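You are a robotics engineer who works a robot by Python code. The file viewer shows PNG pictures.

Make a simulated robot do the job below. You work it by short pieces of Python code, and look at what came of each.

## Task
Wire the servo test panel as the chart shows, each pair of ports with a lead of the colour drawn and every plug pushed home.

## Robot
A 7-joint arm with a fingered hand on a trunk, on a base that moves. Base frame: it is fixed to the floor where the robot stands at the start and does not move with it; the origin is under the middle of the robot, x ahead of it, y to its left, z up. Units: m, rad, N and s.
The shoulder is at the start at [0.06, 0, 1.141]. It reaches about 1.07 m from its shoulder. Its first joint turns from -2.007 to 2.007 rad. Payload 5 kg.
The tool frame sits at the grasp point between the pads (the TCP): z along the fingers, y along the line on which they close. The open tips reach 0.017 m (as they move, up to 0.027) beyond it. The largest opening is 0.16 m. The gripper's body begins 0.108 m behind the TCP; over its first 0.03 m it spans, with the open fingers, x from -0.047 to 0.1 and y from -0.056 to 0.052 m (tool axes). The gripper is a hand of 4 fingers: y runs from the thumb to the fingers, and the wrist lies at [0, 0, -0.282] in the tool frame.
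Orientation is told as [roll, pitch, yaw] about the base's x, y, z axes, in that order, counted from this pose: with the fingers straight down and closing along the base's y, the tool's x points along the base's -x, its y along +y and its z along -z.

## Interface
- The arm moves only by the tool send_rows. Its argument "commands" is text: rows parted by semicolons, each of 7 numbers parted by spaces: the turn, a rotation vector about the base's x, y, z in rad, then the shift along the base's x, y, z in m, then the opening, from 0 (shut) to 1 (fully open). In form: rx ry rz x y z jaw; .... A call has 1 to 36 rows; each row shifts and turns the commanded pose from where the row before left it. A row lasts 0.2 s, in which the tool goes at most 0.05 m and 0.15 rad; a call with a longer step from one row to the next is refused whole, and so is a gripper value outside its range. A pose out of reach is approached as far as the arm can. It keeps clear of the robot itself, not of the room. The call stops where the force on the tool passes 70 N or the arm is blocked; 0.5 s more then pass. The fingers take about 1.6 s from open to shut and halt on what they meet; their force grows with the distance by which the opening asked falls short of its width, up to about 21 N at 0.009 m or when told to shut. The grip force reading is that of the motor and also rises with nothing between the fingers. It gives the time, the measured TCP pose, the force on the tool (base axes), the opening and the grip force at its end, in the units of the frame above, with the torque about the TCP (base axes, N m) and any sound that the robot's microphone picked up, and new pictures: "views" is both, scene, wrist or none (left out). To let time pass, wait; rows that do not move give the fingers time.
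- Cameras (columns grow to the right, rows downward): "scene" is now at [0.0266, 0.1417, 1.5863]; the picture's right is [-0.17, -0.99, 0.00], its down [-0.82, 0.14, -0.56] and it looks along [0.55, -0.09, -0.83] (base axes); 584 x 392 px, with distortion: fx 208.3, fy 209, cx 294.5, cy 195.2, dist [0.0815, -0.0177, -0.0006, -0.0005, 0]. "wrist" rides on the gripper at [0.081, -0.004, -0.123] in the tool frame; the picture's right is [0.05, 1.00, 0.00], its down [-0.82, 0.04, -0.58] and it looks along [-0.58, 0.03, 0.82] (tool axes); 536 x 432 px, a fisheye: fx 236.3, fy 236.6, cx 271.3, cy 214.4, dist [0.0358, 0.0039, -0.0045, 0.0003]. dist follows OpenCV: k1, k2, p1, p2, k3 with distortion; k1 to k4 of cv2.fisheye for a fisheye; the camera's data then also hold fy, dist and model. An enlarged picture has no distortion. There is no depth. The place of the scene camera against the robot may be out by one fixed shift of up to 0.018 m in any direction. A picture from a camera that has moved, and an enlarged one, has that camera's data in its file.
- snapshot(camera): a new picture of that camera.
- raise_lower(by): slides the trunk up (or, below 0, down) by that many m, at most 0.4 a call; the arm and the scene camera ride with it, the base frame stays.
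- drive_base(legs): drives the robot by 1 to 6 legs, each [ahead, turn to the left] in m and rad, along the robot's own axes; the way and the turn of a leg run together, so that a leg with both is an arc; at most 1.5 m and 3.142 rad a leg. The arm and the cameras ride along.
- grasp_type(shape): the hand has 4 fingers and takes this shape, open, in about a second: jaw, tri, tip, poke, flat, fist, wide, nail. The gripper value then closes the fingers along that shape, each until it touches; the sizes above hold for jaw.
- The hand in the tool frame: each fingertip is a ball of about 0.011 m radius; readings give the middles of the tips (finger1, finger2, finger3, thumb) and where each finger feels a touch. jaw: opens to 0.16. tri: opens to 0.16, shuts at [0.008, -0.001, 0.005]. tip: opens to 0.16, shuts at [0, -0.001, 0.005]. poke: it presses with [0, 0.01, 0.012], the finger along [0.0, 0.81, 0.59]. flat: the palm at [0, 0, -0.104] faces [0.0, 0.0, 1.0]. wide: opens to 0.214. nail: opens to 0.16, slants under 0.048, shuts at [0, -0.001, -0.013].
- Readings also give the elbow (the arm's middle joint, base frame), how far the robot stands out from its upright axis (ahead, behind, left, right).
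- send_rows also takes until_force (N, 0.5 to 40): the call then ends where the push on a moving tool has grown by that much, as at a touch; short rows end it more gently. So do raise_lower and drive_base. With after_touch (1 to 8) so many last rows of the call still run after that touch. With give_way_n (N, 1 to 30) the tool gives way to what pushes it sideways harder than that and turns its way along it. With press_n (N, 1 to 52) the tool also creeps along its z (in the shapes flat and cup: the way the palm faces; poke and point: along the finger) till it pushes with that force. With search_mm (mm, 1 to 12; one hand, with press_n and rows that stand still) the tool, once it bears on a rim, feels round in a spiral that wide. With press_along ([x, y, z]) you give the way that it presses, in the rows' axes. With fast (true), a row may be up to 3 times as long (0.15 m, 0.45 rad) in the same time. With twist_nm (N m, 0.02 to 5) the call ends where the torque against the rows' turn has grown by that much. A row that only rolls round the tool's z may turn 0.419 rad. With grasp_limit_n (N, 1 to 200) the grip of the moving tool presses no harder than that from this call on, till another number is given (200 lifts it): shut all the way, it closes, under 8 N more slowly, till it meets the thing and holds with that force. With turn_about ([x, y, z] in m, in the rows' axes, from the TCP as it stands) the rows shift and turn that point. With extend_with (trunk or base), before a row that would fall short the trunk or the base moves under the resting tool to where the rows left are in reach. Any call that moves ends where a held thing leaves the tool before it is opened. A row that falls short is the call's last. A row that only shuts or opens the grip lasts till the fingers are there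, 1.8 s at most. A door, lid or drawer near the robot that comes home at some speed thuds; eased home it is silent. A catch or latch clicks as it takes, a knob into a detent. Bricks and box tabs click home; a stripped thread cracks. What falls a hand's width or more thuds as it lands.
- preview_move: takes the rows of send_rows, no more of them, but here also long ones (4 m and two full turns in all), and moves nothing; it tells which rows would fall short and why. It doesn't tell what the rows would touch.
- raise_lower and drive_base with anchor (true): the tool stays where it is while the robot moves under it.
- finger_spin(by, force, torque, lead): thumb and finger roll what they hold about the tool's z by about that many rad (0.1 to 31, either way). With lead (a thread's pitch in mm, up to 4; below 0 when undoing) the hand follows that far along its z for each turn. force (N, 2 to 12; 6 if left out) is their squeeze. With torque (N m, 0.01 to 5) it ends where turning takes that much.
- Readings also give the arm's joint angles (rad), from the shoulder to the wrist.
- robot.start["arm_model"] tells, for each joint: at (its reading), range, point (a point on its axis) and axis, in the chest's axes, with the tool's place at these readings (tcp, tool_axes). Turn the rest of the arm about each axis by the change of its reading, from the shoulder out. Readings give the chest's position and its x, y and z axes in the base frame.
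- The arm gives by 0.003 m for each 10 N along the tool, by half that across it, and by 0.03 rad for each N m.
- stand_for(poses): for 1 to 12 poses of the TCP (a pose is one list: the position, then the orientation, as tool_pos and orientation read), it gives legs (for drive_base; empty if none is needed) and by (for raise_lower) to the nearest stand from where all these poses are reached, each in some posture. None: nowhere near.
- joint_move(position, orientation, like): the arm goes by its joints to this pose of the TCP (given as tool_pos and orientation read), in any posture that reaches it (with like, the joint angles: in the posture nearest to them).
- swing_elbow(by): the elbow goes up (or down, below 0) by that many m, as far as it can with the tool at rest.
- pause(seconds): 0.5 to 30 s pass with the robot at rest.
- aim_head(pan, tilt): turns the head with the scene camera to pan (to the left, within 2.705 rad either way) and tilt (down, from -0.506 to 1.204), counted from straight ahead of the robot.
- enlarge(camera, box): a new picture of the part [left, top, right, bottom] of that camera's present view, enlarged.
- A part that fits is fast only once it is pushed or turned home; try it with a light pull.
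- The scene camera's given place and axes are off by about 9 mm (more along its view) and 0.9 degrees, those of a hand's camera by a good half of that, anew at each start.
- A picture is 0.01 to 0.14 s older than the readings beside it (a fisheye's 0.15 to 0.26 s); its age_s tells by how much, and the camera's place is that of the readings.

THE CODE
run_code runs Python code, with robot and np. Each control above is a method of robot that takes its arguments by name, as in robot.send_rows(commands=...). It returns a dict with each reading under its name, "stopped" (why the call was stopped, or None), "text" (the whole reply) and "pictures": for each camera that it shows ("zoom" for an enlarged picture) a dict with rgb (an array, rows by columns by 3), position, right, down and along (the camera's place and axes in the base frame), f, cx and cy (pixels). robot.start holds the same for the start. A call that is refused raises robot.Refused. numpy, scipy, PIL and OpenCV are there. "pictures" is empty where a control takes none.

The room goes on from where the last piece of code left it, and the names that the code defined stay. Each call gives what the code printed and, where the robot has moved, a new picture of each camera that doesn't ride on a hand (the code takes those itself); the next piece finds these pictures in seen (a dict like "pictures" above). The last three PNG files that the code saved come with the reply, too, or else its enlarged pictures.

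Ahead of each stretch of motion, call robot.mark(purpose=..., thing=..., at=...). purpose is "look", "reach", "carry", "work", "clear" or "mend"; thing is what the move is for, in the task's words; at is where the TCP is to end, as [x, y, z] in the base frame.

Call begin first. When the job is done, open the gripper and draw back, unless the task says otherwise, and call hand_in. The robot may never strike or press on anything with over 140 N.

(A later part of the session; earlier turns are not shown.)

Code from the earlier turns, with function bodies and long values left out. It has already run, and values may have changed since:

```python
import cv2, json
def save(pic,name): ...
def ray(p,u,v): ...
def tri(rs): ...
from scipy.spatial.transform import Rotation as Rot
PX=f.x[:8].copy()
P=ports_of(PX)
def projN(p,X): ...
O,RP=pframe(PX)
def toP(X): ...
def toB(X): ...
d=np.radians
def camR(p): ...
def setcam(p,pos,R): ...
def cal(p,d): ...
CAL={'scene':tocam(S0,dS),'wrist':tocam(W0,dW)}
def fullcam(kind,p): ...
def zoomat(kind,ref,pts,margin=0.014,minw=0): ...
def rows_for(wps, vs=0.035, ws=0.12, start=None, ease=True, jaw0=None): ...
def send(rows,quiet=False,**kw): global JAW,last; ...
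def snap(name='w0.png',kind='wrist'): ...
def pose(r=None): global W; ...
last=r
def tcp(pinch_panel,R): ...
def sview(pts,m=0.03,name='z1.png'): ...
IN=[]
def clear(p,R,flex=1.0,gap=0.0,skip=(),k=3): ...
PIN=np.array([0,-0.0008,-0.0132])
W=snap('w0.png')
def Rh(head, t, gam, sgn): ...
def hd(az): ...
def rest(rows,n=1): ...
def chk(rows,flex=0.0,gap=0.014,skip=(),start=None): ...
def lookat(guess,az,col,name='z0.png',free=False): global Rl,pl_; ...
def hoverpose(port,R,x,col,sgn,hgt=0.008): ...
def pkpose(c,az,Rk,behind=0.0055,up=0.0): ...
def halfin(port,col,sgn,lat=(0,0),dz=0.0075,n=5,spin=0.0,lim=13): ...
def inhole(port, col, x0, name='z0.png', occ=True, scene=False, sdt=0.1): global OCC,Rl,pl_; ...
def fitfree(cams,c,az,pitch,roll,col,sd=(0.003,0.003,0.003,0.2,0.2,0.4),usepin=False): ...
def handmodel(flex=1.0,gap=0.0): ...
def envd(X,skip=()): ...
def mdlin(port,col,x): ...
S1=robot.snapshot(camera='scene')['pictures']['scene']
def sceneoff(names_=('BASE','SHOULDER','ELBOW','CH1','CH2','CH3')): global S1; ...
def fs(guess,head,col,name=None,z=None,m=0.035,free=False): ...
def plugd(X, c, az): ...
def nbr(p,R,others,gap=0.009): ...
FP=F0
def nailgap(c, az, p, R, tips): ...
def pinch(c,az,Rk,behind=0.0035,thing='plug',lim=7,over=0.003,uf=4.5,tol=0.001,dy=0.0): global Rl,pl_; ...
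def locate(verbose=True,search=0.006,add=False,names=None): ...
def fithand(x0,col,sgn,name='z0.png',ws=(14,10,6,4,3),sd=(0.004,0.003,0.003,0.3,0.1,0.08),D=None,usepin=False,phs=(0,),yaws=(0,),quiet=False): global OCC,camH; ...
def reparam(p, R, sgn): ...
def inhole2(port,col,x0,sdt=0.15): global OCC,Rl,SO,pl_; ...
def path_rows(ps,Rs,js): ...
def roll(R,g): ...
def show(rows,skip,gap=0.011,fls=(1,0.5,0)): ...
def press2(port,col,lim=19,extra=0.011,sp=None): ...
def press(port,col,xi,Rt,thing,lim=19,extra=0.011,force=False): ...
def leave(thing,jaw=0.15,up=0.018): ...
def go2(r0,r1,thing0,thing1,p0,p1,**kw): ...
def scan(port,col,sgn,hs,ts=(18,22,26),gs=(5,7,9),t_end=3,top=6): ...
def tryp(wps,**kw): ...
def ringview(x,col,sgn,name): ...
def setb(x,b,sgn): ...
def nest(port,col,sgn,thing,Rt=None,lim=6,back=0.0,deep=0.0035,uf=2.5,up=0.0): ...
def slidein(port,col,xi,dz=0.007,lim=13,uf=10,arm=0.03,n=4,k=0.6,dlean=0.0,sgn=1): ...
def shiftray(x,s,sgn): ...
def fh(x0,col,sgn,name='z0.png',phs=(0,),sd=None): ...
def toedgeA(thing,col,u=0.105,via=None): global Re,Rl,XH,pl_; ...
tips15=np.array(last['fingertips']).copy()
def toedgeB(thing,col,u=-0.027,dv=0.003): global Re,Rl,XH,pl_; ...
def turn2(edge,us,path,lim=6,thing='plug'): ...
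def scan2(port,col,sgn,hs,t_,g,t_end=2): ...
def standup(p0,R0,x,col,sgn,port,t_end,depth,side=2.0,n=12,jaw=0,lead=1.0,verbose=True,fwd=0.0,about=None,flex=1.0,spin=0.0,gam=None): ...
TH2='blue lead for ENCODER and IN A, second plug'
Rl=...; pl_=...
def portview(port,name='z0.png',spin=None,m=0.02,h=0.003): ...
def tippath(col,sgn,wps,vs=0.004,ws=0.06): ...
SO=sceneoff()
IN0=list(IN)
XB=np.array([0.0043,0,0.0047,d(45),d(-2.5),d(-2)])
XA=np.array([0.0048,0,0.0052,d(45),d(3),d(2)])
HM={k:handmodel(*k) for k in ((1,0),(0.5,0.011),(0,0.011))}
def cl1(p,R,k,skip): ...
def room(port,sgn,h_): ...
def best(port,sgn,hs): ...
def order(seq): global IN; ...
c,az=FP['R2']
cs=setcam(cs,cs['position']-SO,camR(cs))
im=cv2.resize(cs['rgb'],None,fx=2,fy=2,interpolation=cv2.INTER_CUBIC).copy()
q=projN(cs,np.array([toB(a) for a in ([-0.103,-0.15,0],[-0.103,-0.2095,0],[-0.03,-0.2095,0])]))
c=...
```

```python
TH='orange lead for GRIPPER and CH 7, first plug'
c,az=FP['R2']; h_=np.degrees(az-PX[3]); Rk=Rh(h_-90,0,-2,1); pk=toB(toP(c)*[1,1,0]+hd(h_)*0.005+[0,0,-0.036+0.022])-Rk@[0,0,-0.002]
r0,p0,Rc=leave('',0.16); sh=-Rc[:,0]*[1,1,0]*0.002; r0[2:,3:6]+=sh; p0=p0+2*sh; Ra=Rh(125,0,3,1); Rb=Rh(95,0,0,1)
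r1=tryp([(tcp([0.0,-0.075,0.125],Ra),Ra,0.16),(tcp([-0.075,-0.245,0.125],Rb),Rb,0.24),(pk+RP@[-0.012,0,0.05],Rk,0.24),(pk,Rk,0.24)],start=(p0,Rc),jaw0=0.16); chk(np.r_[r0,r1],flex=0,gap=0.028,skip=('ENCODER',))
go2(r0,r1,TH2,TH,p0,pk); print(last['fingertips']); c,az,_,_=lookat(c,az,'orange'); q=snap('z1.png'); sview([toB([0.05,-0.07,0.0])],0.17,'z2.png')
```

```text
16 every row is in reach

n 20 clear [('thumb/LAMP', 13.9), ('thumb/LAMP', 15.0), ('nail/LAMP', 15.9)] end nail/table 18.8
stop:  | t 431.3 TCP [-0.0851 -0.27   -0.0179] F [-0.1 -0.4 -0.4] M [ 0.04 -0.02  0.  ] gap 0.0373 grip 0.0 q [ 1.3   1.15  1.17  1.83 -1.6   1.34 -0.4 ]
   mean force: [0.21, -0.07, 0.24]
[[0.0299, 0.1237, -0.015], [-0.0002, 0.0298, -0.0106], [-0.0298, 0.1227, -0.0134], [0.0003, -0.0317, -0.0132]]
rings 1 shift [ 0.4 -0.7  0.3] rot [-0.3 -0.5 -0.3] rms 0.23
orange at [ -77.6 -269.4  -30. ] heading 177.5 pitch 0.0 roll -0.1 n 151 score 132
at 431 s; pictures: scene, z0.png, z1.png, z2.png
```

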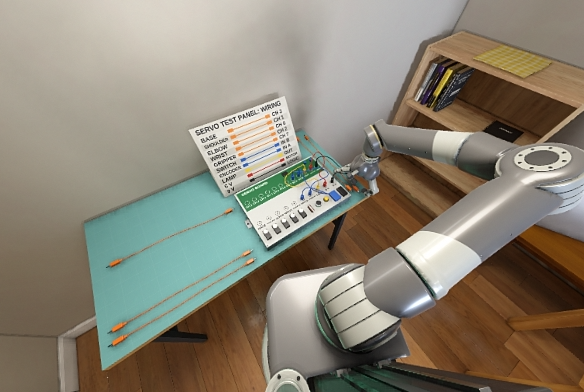

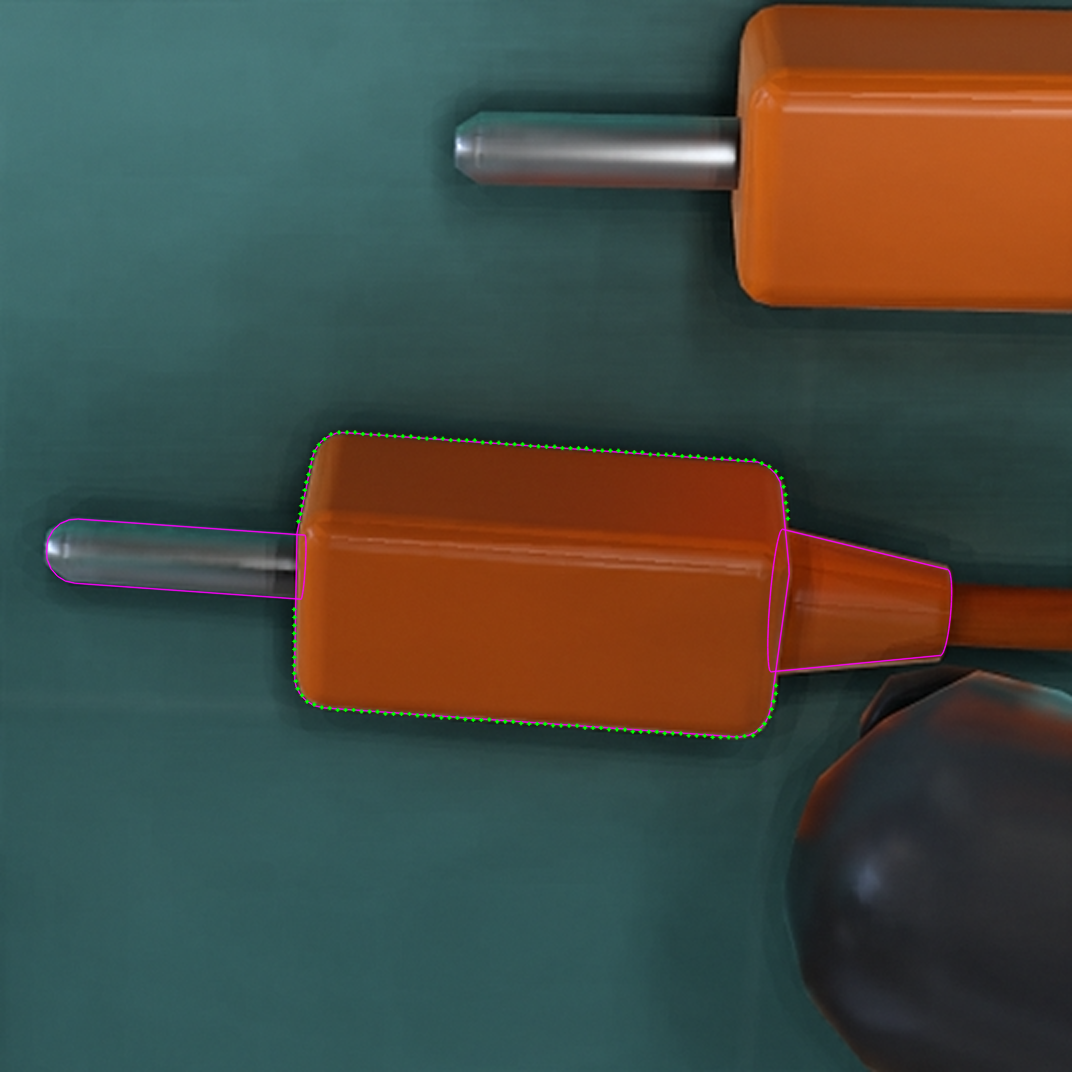

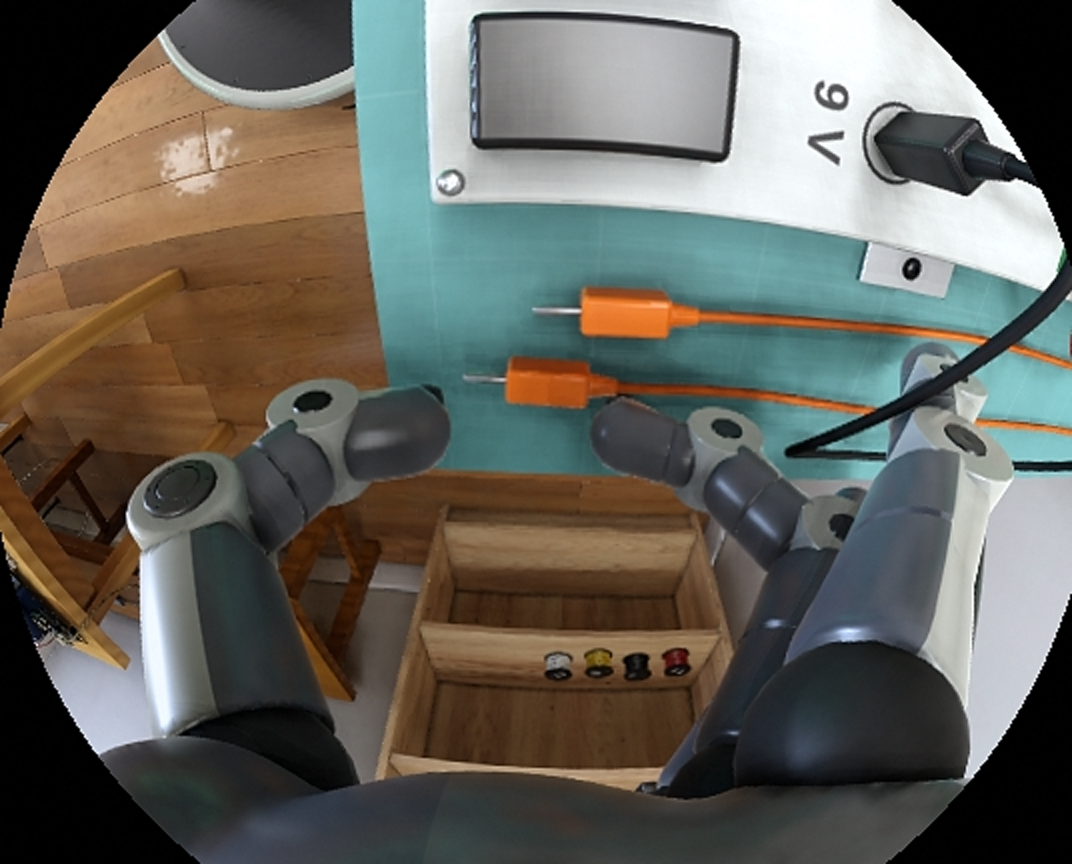

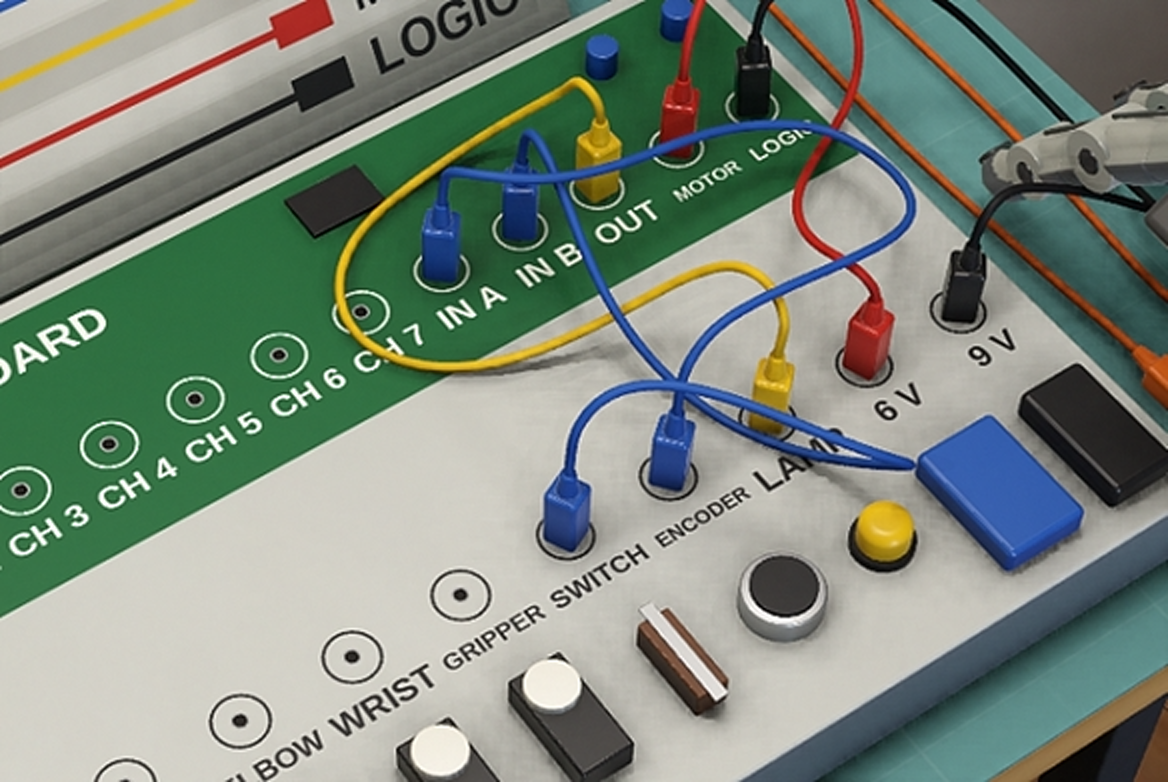

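```python
pc,Rc=pose(); T=np.array(last['fingertips']); e0=pc+Rc@np.array([0.0076,T[1,1]-0.009,T[1,2]+0.0105])
cam=cal(zoomat('wrist',W,[e0],0.008),CAL['wrist']); im=cv2.resize(cam['rgb'],None,fx=2,fy=2,interpolation=cv2.INTER_CUBIC); im=np.clip(255*(im/255.)**0.6,0,255).astype(np.uint8).copy()
for dz,colr in ((0.0085,(255,0,0)),(0.0105,(255,0,255)),(0.0125,(0,255,0))):
    for dy in (-0.011,-0.009,-0.007):
        q=projN(cam,np.array([pc+Rc@np.array([0.0076,T[1,1]+dy,T[1,2]+dz])]))[0]; cv2.circle(im,(int(q[0]*2),int(q[1]*2)),4,colr,-1)
save(im,'z0.png')
```

```text
at 431 s; pictures: z0.png
```

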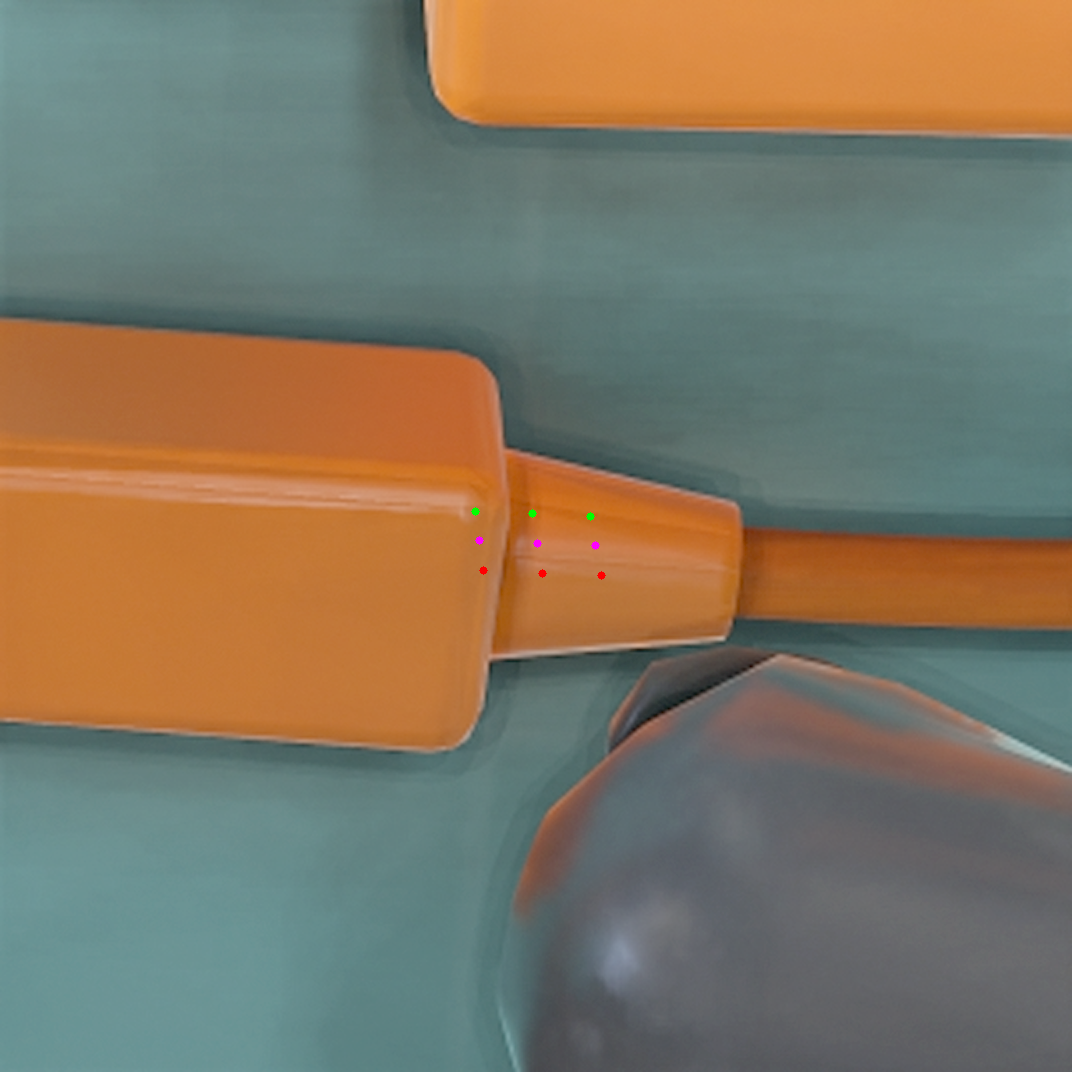

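```python
LIP=np.array([0,T[1,1]-0.0065,T[1,2]+0.011]); cp=toP(c); hv=hd(np.degrees(az-PX[3])); print('lip now',(toP(pl_+Rl@LIP)*1000).round(1))
a=cp-hv*0.0165; a[2]=-0.036+0.0094; b=np.array([-0.1195+0.013,-0.2725,a[2]]); R2_=Rot.from_euler('z',d(7)).as_matrix()@Rl
r1=rows_for([(toB(a+[0,0,0.004])-Rl@LIP,Rl,None),(toB(a)-Rl@LIP,Rl,None)],vs=0.004,start=(pl_,Rl),ease=False)
r2=rows_for([(toB(b)-R2_@LIP,R2_,None)],vs=0.006,start=(toB(a)-Rl@LIP,Rl)); rows=rest(np.r_[r1,r2],1); chk(rows,flex=0,gap=0.028,start=(pl_,Rl))
robot.mark(purpose='work',thing=TH+', slid clear of its neighbour',at=list(pose()[0]+rows[:,3:6].sum(0)))
send(rows,until_force=5); c,az,pi_,ro=lookat(toB([-0.1195,-0.273,-0.030]),PX[3]+d(182),'orange',free=True); q=snap('z1.png'); print('lip now',(toP(pl_+Rl@LIP)*1000).round(1))
```

```text
lip now [ -61.7 -270.2  -18.4]
n 14 clear [('nail/table', 9.4), ('nail/table', 12.2), ('nail/table', 14.9)] end nail/table 9.4
stop:  | t 434.5 TCP [-0.1279 -0.2754 -0.0253] F [-0.1  0.2  0.4] M [0.04 0.01 0.01] gap 0.0373 grip 0.0 q [ 1.4   1.13  1.16  1.92 -1.61  1.29 -0.54]
no rings
orange at [-119.4 -273.5  -30. ] heading 184.9 pitch 1.8 roll -4.7 n 153 score 145
lip now [-107.  -273.1  -26.5]
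at 435 s; pictures: scene, z0.png, z1.png
```

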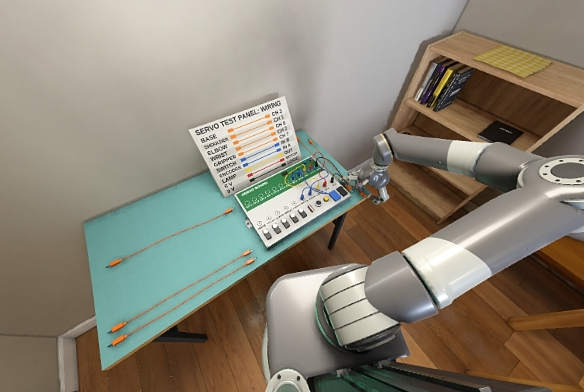

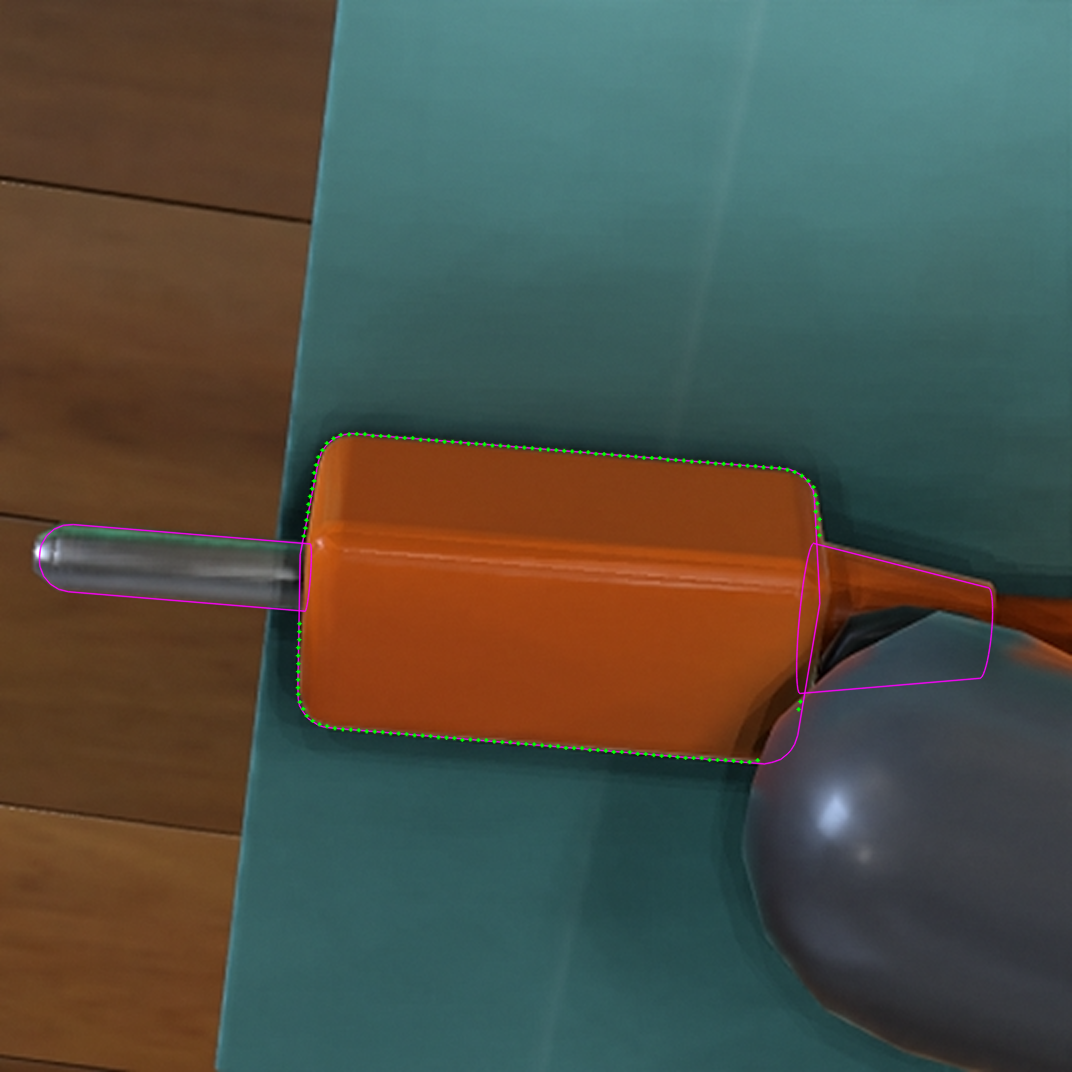

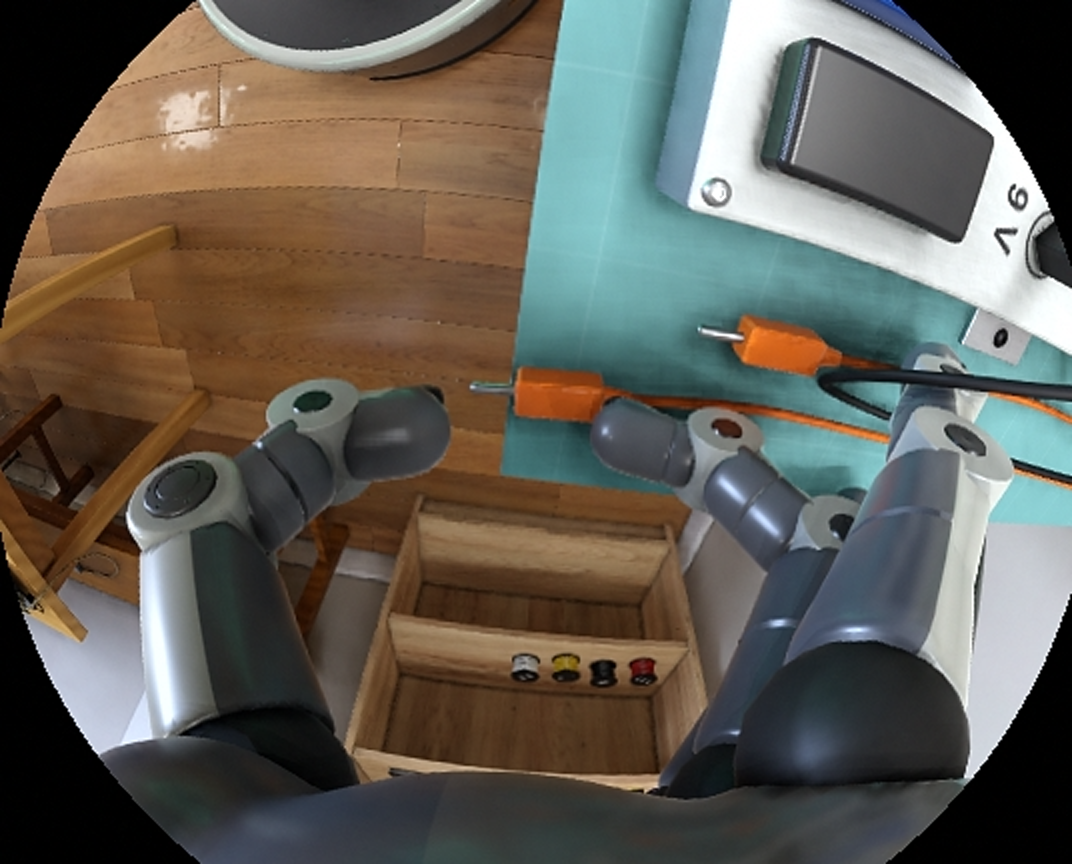

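```python
import inspect
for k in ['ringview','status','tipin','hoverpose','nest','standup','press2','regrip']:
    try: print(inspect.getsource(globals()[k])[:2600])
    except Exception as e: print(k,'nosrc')
S1=snap('s0.png','scene'); W=snap('w0.png')
```

```text
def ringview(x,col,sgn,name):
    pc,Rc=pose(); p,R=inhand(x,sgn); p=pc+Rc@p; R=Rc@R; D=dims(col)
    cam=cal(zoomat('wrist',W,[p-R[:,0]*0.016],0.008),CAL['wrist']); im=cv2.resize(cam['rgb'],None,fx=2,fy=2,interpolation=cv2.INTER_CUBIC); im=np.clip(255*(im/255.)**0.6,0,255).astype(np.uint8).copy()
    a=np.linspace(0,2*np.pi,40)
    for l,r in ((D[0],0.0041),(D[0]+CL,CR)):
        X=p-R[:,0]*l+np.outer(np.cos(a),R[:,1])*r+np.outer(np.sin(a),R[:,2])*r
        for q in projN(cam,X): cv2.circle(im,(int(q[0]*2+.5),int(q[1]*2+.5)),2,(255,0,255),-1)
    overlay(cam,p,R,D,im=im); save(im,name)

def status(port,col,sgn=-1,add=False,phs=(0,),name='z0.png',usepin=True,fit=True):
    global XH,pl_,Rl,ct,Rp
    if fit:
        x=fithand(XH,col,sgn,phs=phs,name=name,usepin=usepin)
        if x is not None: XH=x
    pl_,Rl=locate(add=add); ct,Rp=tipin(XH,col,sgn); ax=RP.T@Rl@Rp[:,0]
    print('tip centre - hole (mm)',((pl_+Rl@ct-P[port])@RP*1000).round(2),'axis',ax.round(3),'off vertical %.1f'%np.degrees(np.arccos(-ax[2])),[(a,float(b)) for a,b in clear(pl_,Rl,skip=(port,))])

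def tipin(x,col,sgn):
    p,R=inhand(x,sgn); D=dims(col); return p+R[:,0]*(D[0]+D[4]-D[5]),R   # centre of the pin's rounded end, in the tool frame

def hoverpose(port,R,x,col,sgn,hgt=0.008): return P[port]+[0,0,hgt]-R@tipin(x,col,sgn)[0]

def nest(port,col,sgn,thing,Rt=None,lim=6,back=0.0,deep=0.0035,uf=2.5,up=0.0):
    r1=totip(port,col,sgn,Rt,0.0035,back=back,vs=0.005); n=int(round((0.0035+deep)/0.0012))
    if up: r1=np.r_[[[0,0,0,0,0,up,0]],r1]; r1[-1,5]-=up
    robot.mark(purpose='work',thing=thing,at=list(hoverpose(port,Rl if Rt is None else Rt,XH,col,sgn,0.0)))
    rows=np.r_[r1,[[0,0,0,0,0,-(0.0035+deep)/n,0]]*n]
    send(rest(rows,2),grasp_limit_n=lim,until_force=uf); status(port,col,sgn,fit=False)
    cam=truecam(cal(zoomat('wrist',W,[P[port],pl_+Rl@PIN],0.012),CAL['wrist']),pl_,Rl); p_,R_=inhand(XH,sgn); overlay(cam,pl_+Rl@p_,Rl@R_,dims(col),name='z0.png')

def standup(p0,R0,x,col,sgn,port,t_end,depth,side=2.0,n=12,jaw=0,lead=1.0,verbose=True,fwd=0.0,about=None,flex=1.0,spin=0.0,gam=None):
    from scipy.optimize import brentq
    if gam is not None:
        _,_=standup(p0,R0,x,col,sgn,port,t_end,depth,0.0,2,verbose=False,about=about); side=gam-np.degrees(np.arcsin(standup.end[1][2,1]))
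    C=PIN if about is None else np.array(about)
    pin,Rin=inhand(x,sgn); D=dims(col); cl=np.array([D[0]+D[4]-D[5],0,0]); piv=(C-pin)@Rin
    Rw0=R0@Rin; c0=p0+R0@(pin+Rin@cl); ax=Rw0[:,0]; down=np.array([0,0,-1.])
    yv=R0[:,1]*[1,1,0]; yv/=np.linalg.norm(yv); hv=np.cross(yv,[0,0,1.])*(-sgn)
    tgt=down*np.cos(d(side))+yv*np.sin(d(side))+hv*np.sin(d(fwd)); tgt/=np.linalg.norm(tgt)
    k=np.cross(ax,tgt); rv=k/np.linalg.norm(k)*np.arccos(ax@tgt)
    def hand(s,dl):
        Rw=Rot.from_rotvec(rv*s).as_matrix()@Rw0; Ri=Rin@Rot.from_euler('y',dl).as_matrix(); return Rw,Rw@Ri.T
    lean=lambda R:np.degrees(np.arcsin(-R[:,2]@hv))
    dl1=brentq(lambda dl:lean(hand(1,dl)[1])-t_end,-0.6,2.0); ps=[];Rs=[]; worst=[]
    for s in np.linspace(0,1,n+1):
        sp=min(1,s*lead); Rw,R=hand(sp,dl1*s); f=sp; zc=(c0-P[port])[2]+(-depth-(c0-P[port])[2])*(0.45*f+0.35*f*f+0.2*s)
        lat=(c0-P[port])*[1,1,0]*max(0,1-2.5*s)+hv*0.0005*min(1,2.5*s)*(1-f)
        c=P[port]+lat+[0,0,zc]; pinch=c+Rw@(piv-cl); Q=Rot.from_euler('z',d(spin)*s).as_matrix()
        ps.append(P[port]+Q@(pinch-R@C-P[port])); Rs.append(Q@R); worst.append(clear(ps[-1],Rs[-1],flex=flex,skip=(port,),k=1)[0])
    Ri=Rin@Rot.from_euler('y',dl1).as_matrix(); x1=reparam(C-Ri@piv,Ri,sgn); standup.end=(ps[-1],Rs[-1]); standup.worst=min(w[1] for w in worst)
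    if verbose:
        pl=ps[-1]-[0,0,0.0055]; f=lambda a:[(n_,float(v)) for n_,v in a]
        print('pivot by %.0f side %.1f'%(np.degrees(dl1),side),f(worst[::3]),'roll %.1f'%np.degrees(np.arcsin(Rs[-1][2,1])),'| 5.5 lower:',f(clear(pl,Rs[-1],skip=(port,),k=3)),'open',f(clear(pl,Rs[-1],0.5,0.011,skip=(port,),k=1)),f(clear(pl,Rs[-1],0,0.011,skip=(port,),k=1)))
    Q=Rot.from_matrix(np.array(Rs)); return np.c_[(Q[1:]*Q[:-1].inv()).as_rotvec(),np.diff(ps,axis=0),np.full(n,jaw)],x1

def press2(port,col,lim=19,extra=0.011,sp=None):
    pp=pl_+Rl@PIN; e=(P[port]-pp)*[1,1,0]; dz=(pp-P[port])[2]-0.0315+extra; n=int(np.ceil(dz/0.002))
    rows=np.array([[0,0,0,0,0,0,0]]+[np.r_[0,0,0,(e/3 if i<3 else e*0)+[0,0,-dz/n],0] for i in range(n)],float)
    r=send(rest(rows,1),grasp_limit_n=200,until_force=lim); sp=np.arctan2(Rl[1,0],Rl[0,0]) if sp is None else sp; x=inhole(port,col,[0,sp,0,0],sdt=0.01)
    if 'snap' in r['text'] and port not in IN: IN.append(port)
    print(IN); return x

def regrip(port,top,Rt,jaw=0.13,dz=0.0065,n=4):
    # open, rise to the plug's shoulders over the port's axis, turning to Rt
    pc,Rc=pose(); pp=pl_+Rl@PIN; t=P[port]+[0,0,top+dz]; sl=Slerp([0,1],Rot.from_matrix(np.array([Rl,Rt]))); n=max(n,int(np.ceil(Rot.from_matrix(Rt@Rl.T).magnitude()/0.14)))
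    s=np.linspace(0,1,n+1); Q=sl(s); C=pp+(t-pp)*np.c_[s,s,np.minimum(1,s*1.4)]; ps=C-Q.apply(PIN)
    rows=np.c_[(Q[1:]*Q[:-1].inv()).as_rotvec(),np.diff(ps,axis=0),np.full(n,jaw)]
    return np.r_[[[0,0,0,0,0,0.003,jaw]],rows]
at 435 s; pictures: s0.png, w0.png
```

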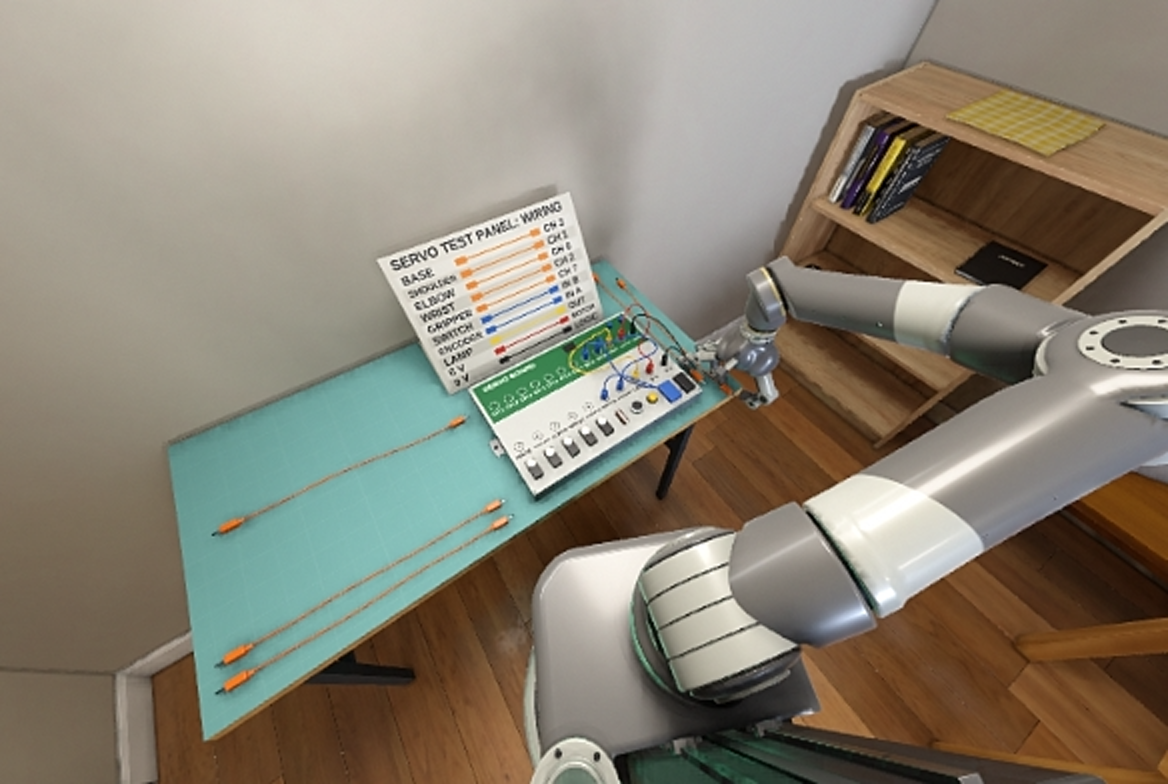

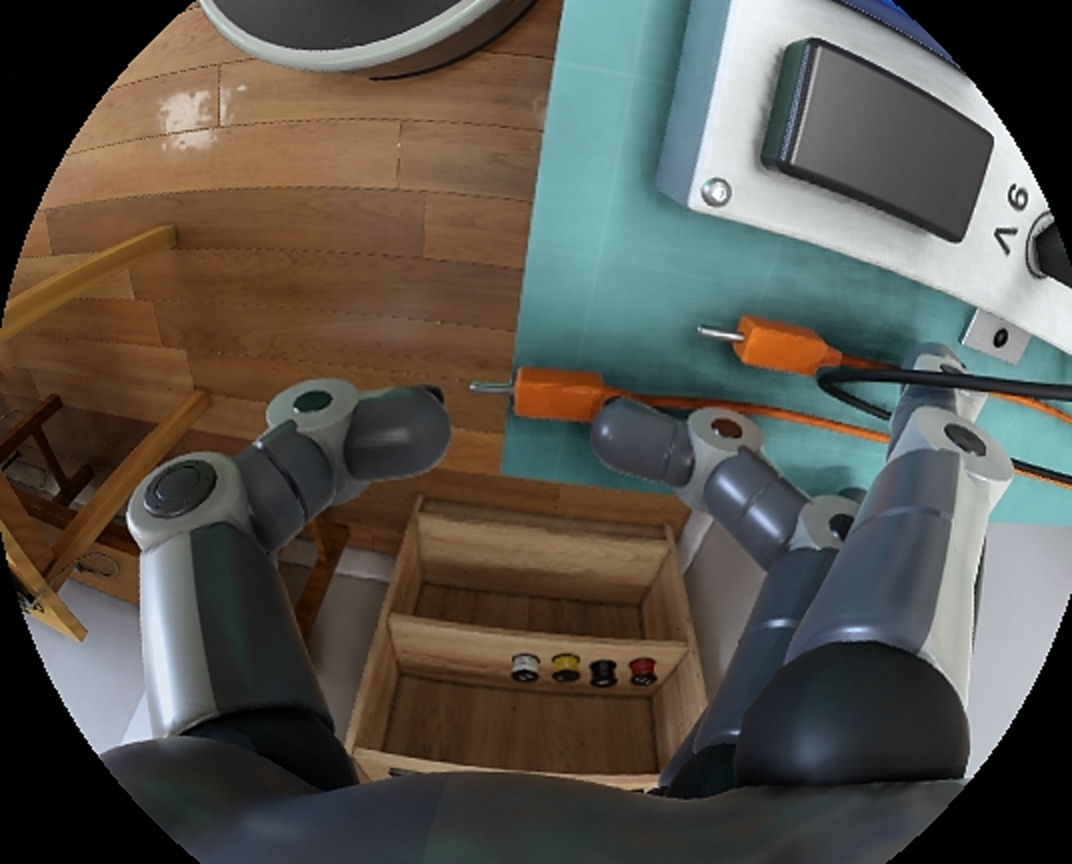

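```python
pc,Rc=pose(); print(toP(pc),toP(c),np.degrees(az-PX[3]))
for h_,g in ((185,1),(185,3),(188,1),(190,1),(190,3),(185,5)):
    Rk=Rh(h_,0,g,-1); p=pkpose(c,az,Rk,0.004); print(h_,g,[(a,float(b)) for a,b in clear(p,Rk,0,0.011,k=4)],[(a,float(b)) for a,b in clear(p,Rk,1,0.0,k=3)],nbr(p,Rk,['R1']))
nm,X,rr=handmodel(0,0.02); Xp=toP(X@Rc.T+pc)
for n_ in set(nm):
    i=[k for k in range(len(nm)) if nm[k]==n_]; k=i[np.argmin(Xp[i,2])]; print(n_,(Xp[k]*1000).round(0),rr[k])
cam=sview([toB([0.0,-0.27,-0.02]),toB([-0.12,-0.27,-0.02]),toB([0.12,-0.25,0.02])],0.04)
```

```text
[-0.13014429 -0.27515217 -0.02537737] [-0.11940904 -0.27346888 -0.03      ] 184.93174087230202
185 1 [('nail/table', -1.5), ('finger/table', -0.4), ('thumb/table', 0.7), ('thumb/panel', 5.4)] [('nail/table', -1.6), ('finger/table', -0.5), ('thumb/table', 0.8)] {'R1': [36.9, 63.5, 24.7]}
185 3 [('nail/table', -1.6), ('thumb/table', -0.1), ('finger/table', 0.3), ('thumb/panel', 4.9)] [('nail/table', -1.3), ('finger/table', 0.0), ('thumb/table', 0.2)] {'R1': [36.9, 63.4, 24.6]}
188 1 [('nail/table', -1.5), ('finger/table', -0.4), ('thumb/table', 0.7), ('thumb/panel', 7.9)] [('nail/table', -1.6), ('finger/table', -0.5), ('thumb/table', 0.8)] {'R1': [39.0, 65.3, 25.8]}
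190 1 [('nail/table', -1.5), ('finger/table', -0.4), ('thumb/table', 0.7), ('thumb/panel', 9.8)] [('nail/table', -1.6), ('finger/table', -0.5), ('thumb/table', 0.8)] {'R1': [39.9, 66.1, 26.6]}
190 3 [('nail/table', -1.6), ('thumb/table', -0.1), ('finger/table', 0.3), ('thumb/panel', 9.8)] [('nail/table', -1.3), ('finger/table', 0.0), ('thumb/table', 0.2)] {'R1': [39.9, 66.1, 26.5]}
185 5 [('nail/table', -2.4), ('thumb/table', -0.9), ('finger/table', 1.0), ('thumb/panel', 3.8)] [('nail/table', -1.9), ('thumb/table', -0.4), ('finger/table', 0.5)] {'R1': [36.8, 63.3, 24.5]}
thumb [-181. -292.  -11.] 0.001
wrist [-124. -275.  165.] 0.042
outer+1 [   7. -240.  -17.] 0.0005
nail [-106. -280.  -26.] 0.0005
cam [-125. -203.   90.] 0.008
palm [ -89. -304.   95.] 0.018
finger [ -82. -281.  -16.] 0.001
outer-1 [  12. -300.  -17.] 0.0005
at 435 s; pictures: z1.png
```

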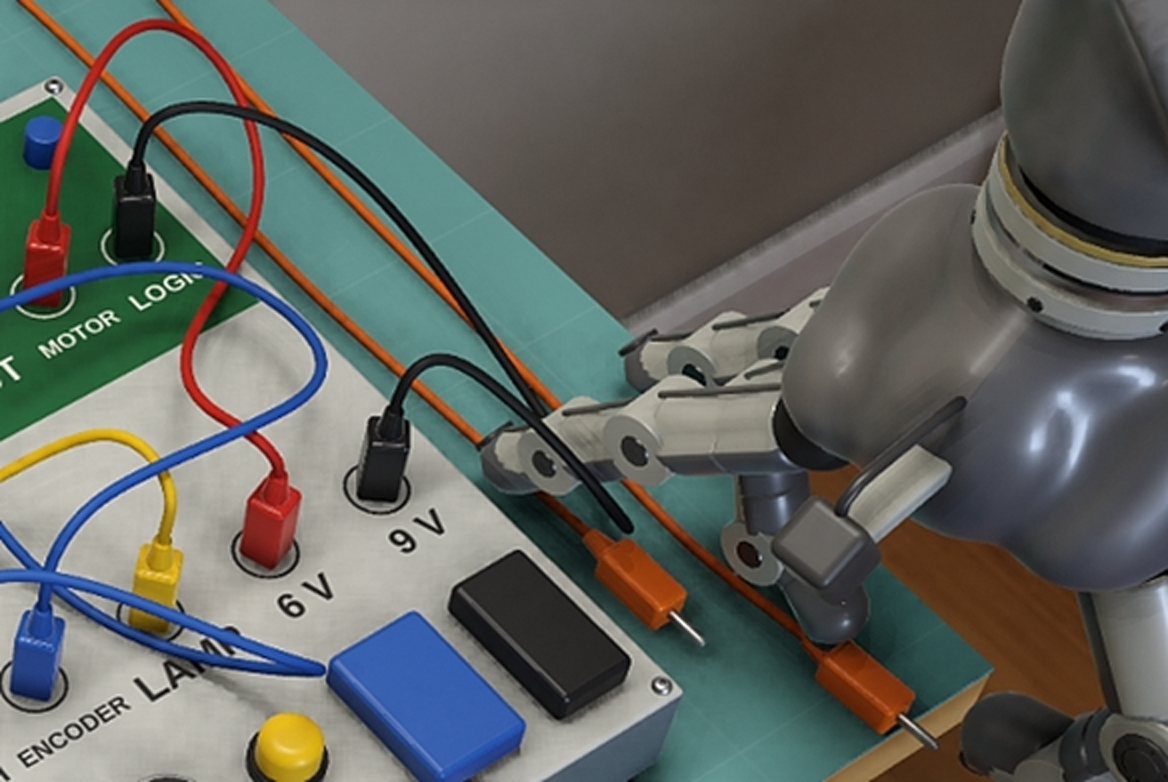

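```python
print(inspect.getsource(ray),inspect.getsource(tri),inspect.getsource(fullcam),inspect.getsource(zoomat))
camS=setcam(cam,cam['position']-SO,camR(cam)); print(toP(camS['position']))
cw=cal(zoomat('wrist',W,[toB([0.0,-0.23,0.02]),toB([-0.06,-0.25,-0.01])],0.04),CAL['wrist']); save(cv2.resize(cw['rgb'],None,fx=2,fy=2,interpolation=cv2.INTER_CUBIC),'z0.png'); print(cw['rgb'].shape,toP(cw['position']))
```

```text
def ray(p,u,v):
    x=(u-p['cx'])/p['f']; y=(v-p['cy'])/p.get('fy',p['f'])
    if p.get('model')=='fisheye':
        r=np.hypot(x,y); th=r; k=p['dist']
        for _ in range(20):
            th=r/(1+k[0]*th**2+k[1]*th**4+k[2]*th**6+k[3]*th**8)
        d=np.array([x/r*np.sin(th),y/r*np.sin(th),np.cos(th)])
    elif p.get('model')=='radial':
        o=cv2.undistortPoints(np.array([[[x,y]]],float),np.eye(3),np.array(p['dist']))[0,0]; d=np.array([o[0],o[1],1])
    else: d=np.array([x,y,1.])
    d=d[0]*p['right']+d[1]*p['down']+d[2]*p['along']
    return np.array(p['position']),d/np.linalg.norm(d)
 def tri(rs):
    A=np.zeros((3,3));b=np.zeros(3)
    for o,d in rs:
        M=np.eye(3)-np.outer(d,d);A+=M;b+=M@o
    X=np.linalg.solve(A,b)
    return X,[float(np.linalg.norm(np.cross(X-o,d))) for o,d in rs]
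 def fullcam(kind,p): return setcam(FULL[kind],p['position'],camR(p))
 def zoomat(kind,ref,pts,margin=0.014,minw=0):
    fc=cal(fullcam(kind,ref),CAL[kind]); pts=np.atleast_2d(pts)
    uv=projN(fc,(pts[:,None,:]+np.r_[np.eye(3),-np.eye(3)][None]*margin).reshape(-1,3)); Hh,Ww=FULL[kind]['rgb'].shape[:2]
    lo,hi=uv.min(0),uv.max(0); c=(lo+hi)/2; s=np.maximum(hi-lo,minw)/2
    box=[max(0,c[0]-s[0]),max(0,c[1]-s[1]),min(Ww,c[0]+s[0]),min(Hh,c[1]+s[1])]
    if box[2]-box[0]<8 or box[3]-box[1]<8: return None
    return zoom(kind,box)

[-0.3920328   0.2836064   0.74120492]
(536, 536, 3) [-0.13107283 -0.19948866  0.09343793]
at 435 s; pictures: z0.png
```

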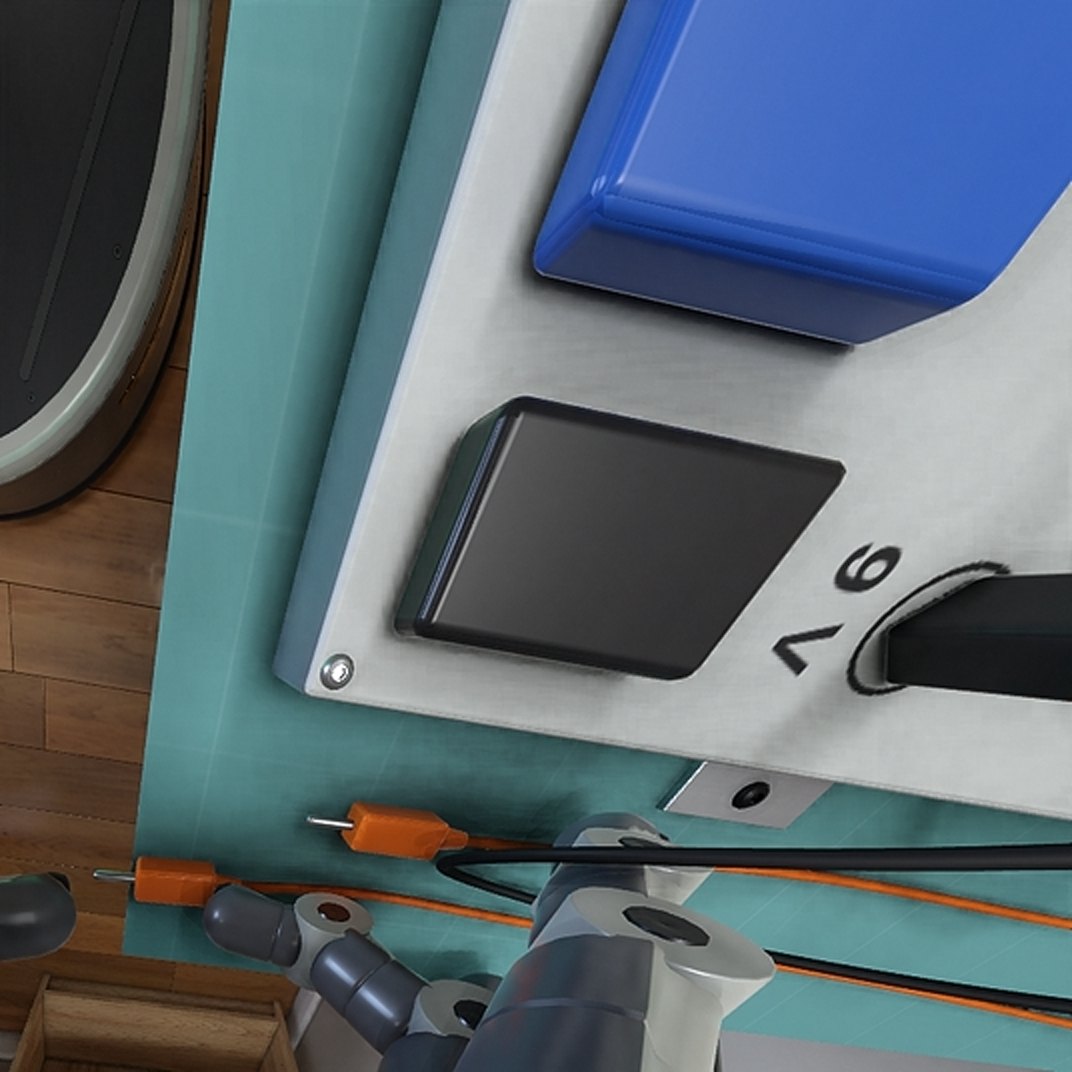

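```python
def curve3(ca,pa,cb,pb):
    pb=np.array(pb,float); t=np.linspace(0,len(pb)-1,200); pbs=np.c_[np.interp(t,range(len(pb)),pb[:,0]),np.interp(t,range(len(pb)),pb[:,1])]; out=[]
    for a in pa:
        ra=ray(ca,a[0]/2,a[1]/2); b=min((tri([ra,ray(cb,q[0]/2,q[1]/2)]) for q in pbs),key=lambda t:t[1][0]); out.append(toP(b[0])); print(a,(toP(b[0])*1000).round(0),round(b[1][0]*1000,1))
    return np.array(out)
s1=curve3(camS,[(500,392),(540,428),(570,460),(600,495),(628,528)],cw,[(440,862),(480,856),(600,856),(800,856),(1070,856)])
s2=curve3(camS,[(540,408),(500,355),(460,290),(400,212)],cw,[(440,864),(480,882),(530,898),(780,962),(1070,1005),(1500,1050)])
nm,X,rr=handmodel(0,0.02); Xp=toP(X@Rc.T+pc); i=[k for k in range(len(nm)) if nm[k]=='outer+1']; print(np.c_[(Xp[i]*1000).round(0),rr[i]*1000][::3])
```

```text
(500, 392) [ -16. -208.   42.] 0.0
(540, 428) [ -27. -215.   34.] 0.0
(570, 460) [ -35. -222.   22.] 0.0
(600, 495) [ -41. -232.    7.] 0.0
(628, 528) [ -45. -245.  -14.] 0.0
(540, 408) [   5. -256.  -17.] 0.1
(500, 355) [  24. -256.  -12.] 0.1
(460, 290) [  42. -252.    4.] 0.0
(400, 212) [  45. -221.   54.] 0.0
[[  -9.   -234.    -14.     11.  ]
 [ -20.   -235.      3.     11.  ]
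 [ -31.   -236.     18.     11.25]
 [ -50.   -238.     42.     12.  ]
 [ -73.   -240.     63.     12.  ]
 [   7.   -240.    -17.      0.5 ]]
at 435 s; pictures: none, as the robot has not moved
```

```python
pc,Rc=pose(); Rk=Rh(188,0,2,-1); pk=pkpose(c,az,Rk,0.004,0.016); Rz=lambda a:Rot.from_euler('z',d(a)).as_matrix()
wps=[(pc+RP@[0.0015,0,0.004],Rc,0.24),(pc+RP@[0.003,-0.003,0.022],Rz(-4)@Rc,0.22),(pk+[0,0,0.012],Rh(188+45,0,2,-1),0.16),(pk,Rk,0.135)]
rows=tryp(wps,vs=0.012,ws=0.135); chk(rows,flex=0,gap=0.014)
print(np.degrees(np.cumsum(rows[:,2])).round(0),(np.cumsum(rows[:,5])*1000).round(0))
```

```text
17 every row is in reach

n 17 clear [('thumb/panel', 7.6), ('thumb/panel', 10.4), ('nail/table', 13.5)] end thumb/panel 7.6
[  0.  -2.  -5. -12. -20. -27. -34. -42. -49. -57. -64. -71. -79. -84.
 -87. -87. -87.] [ 4. 14. 22. 22. 20. 19. 17. 16. 14. 12. 11.  8.  6.  5.  4.  4.  4.]
at 435 s; pictures: scene
```

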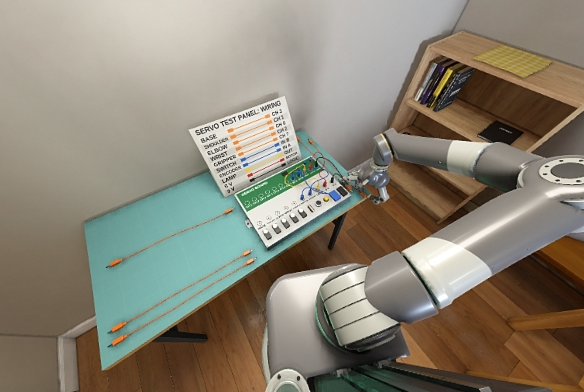

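```python
robot.mark(purpose='reach',thing=TH,at=list(pk)); send(rows,grasp_limit_n=200,until_force=8)
c,az,_,_=lookat(c,az,'orange'); print(nailgap(c,az,pkpose(c,az,Rk,0.004),Rk,last['fingertips']) if 'fingertips' in last else last.keys()); W=snap('w0.png')
```

```text
stop:  | t 438.5 TCP [-0.1143 -0.2737 -0.0226] F [-0.3 -0.8  0.2] M [-0.01 -0.02  0.  ] gap 0.0212 grip 0.0 q [ 1.42  1.17  1.21  1.93 -1.69  1.3   1.03]
   mean force: [-0.02, 0.13, 0.49]
no rings
orange at [-120.  -271.8  -30. ] heading 183.9 pitch 0.0 roll 0.0 n 145 score 127
[7.1 6.2]
at 439 s; pictures: scene, z0.png, w0.png
```

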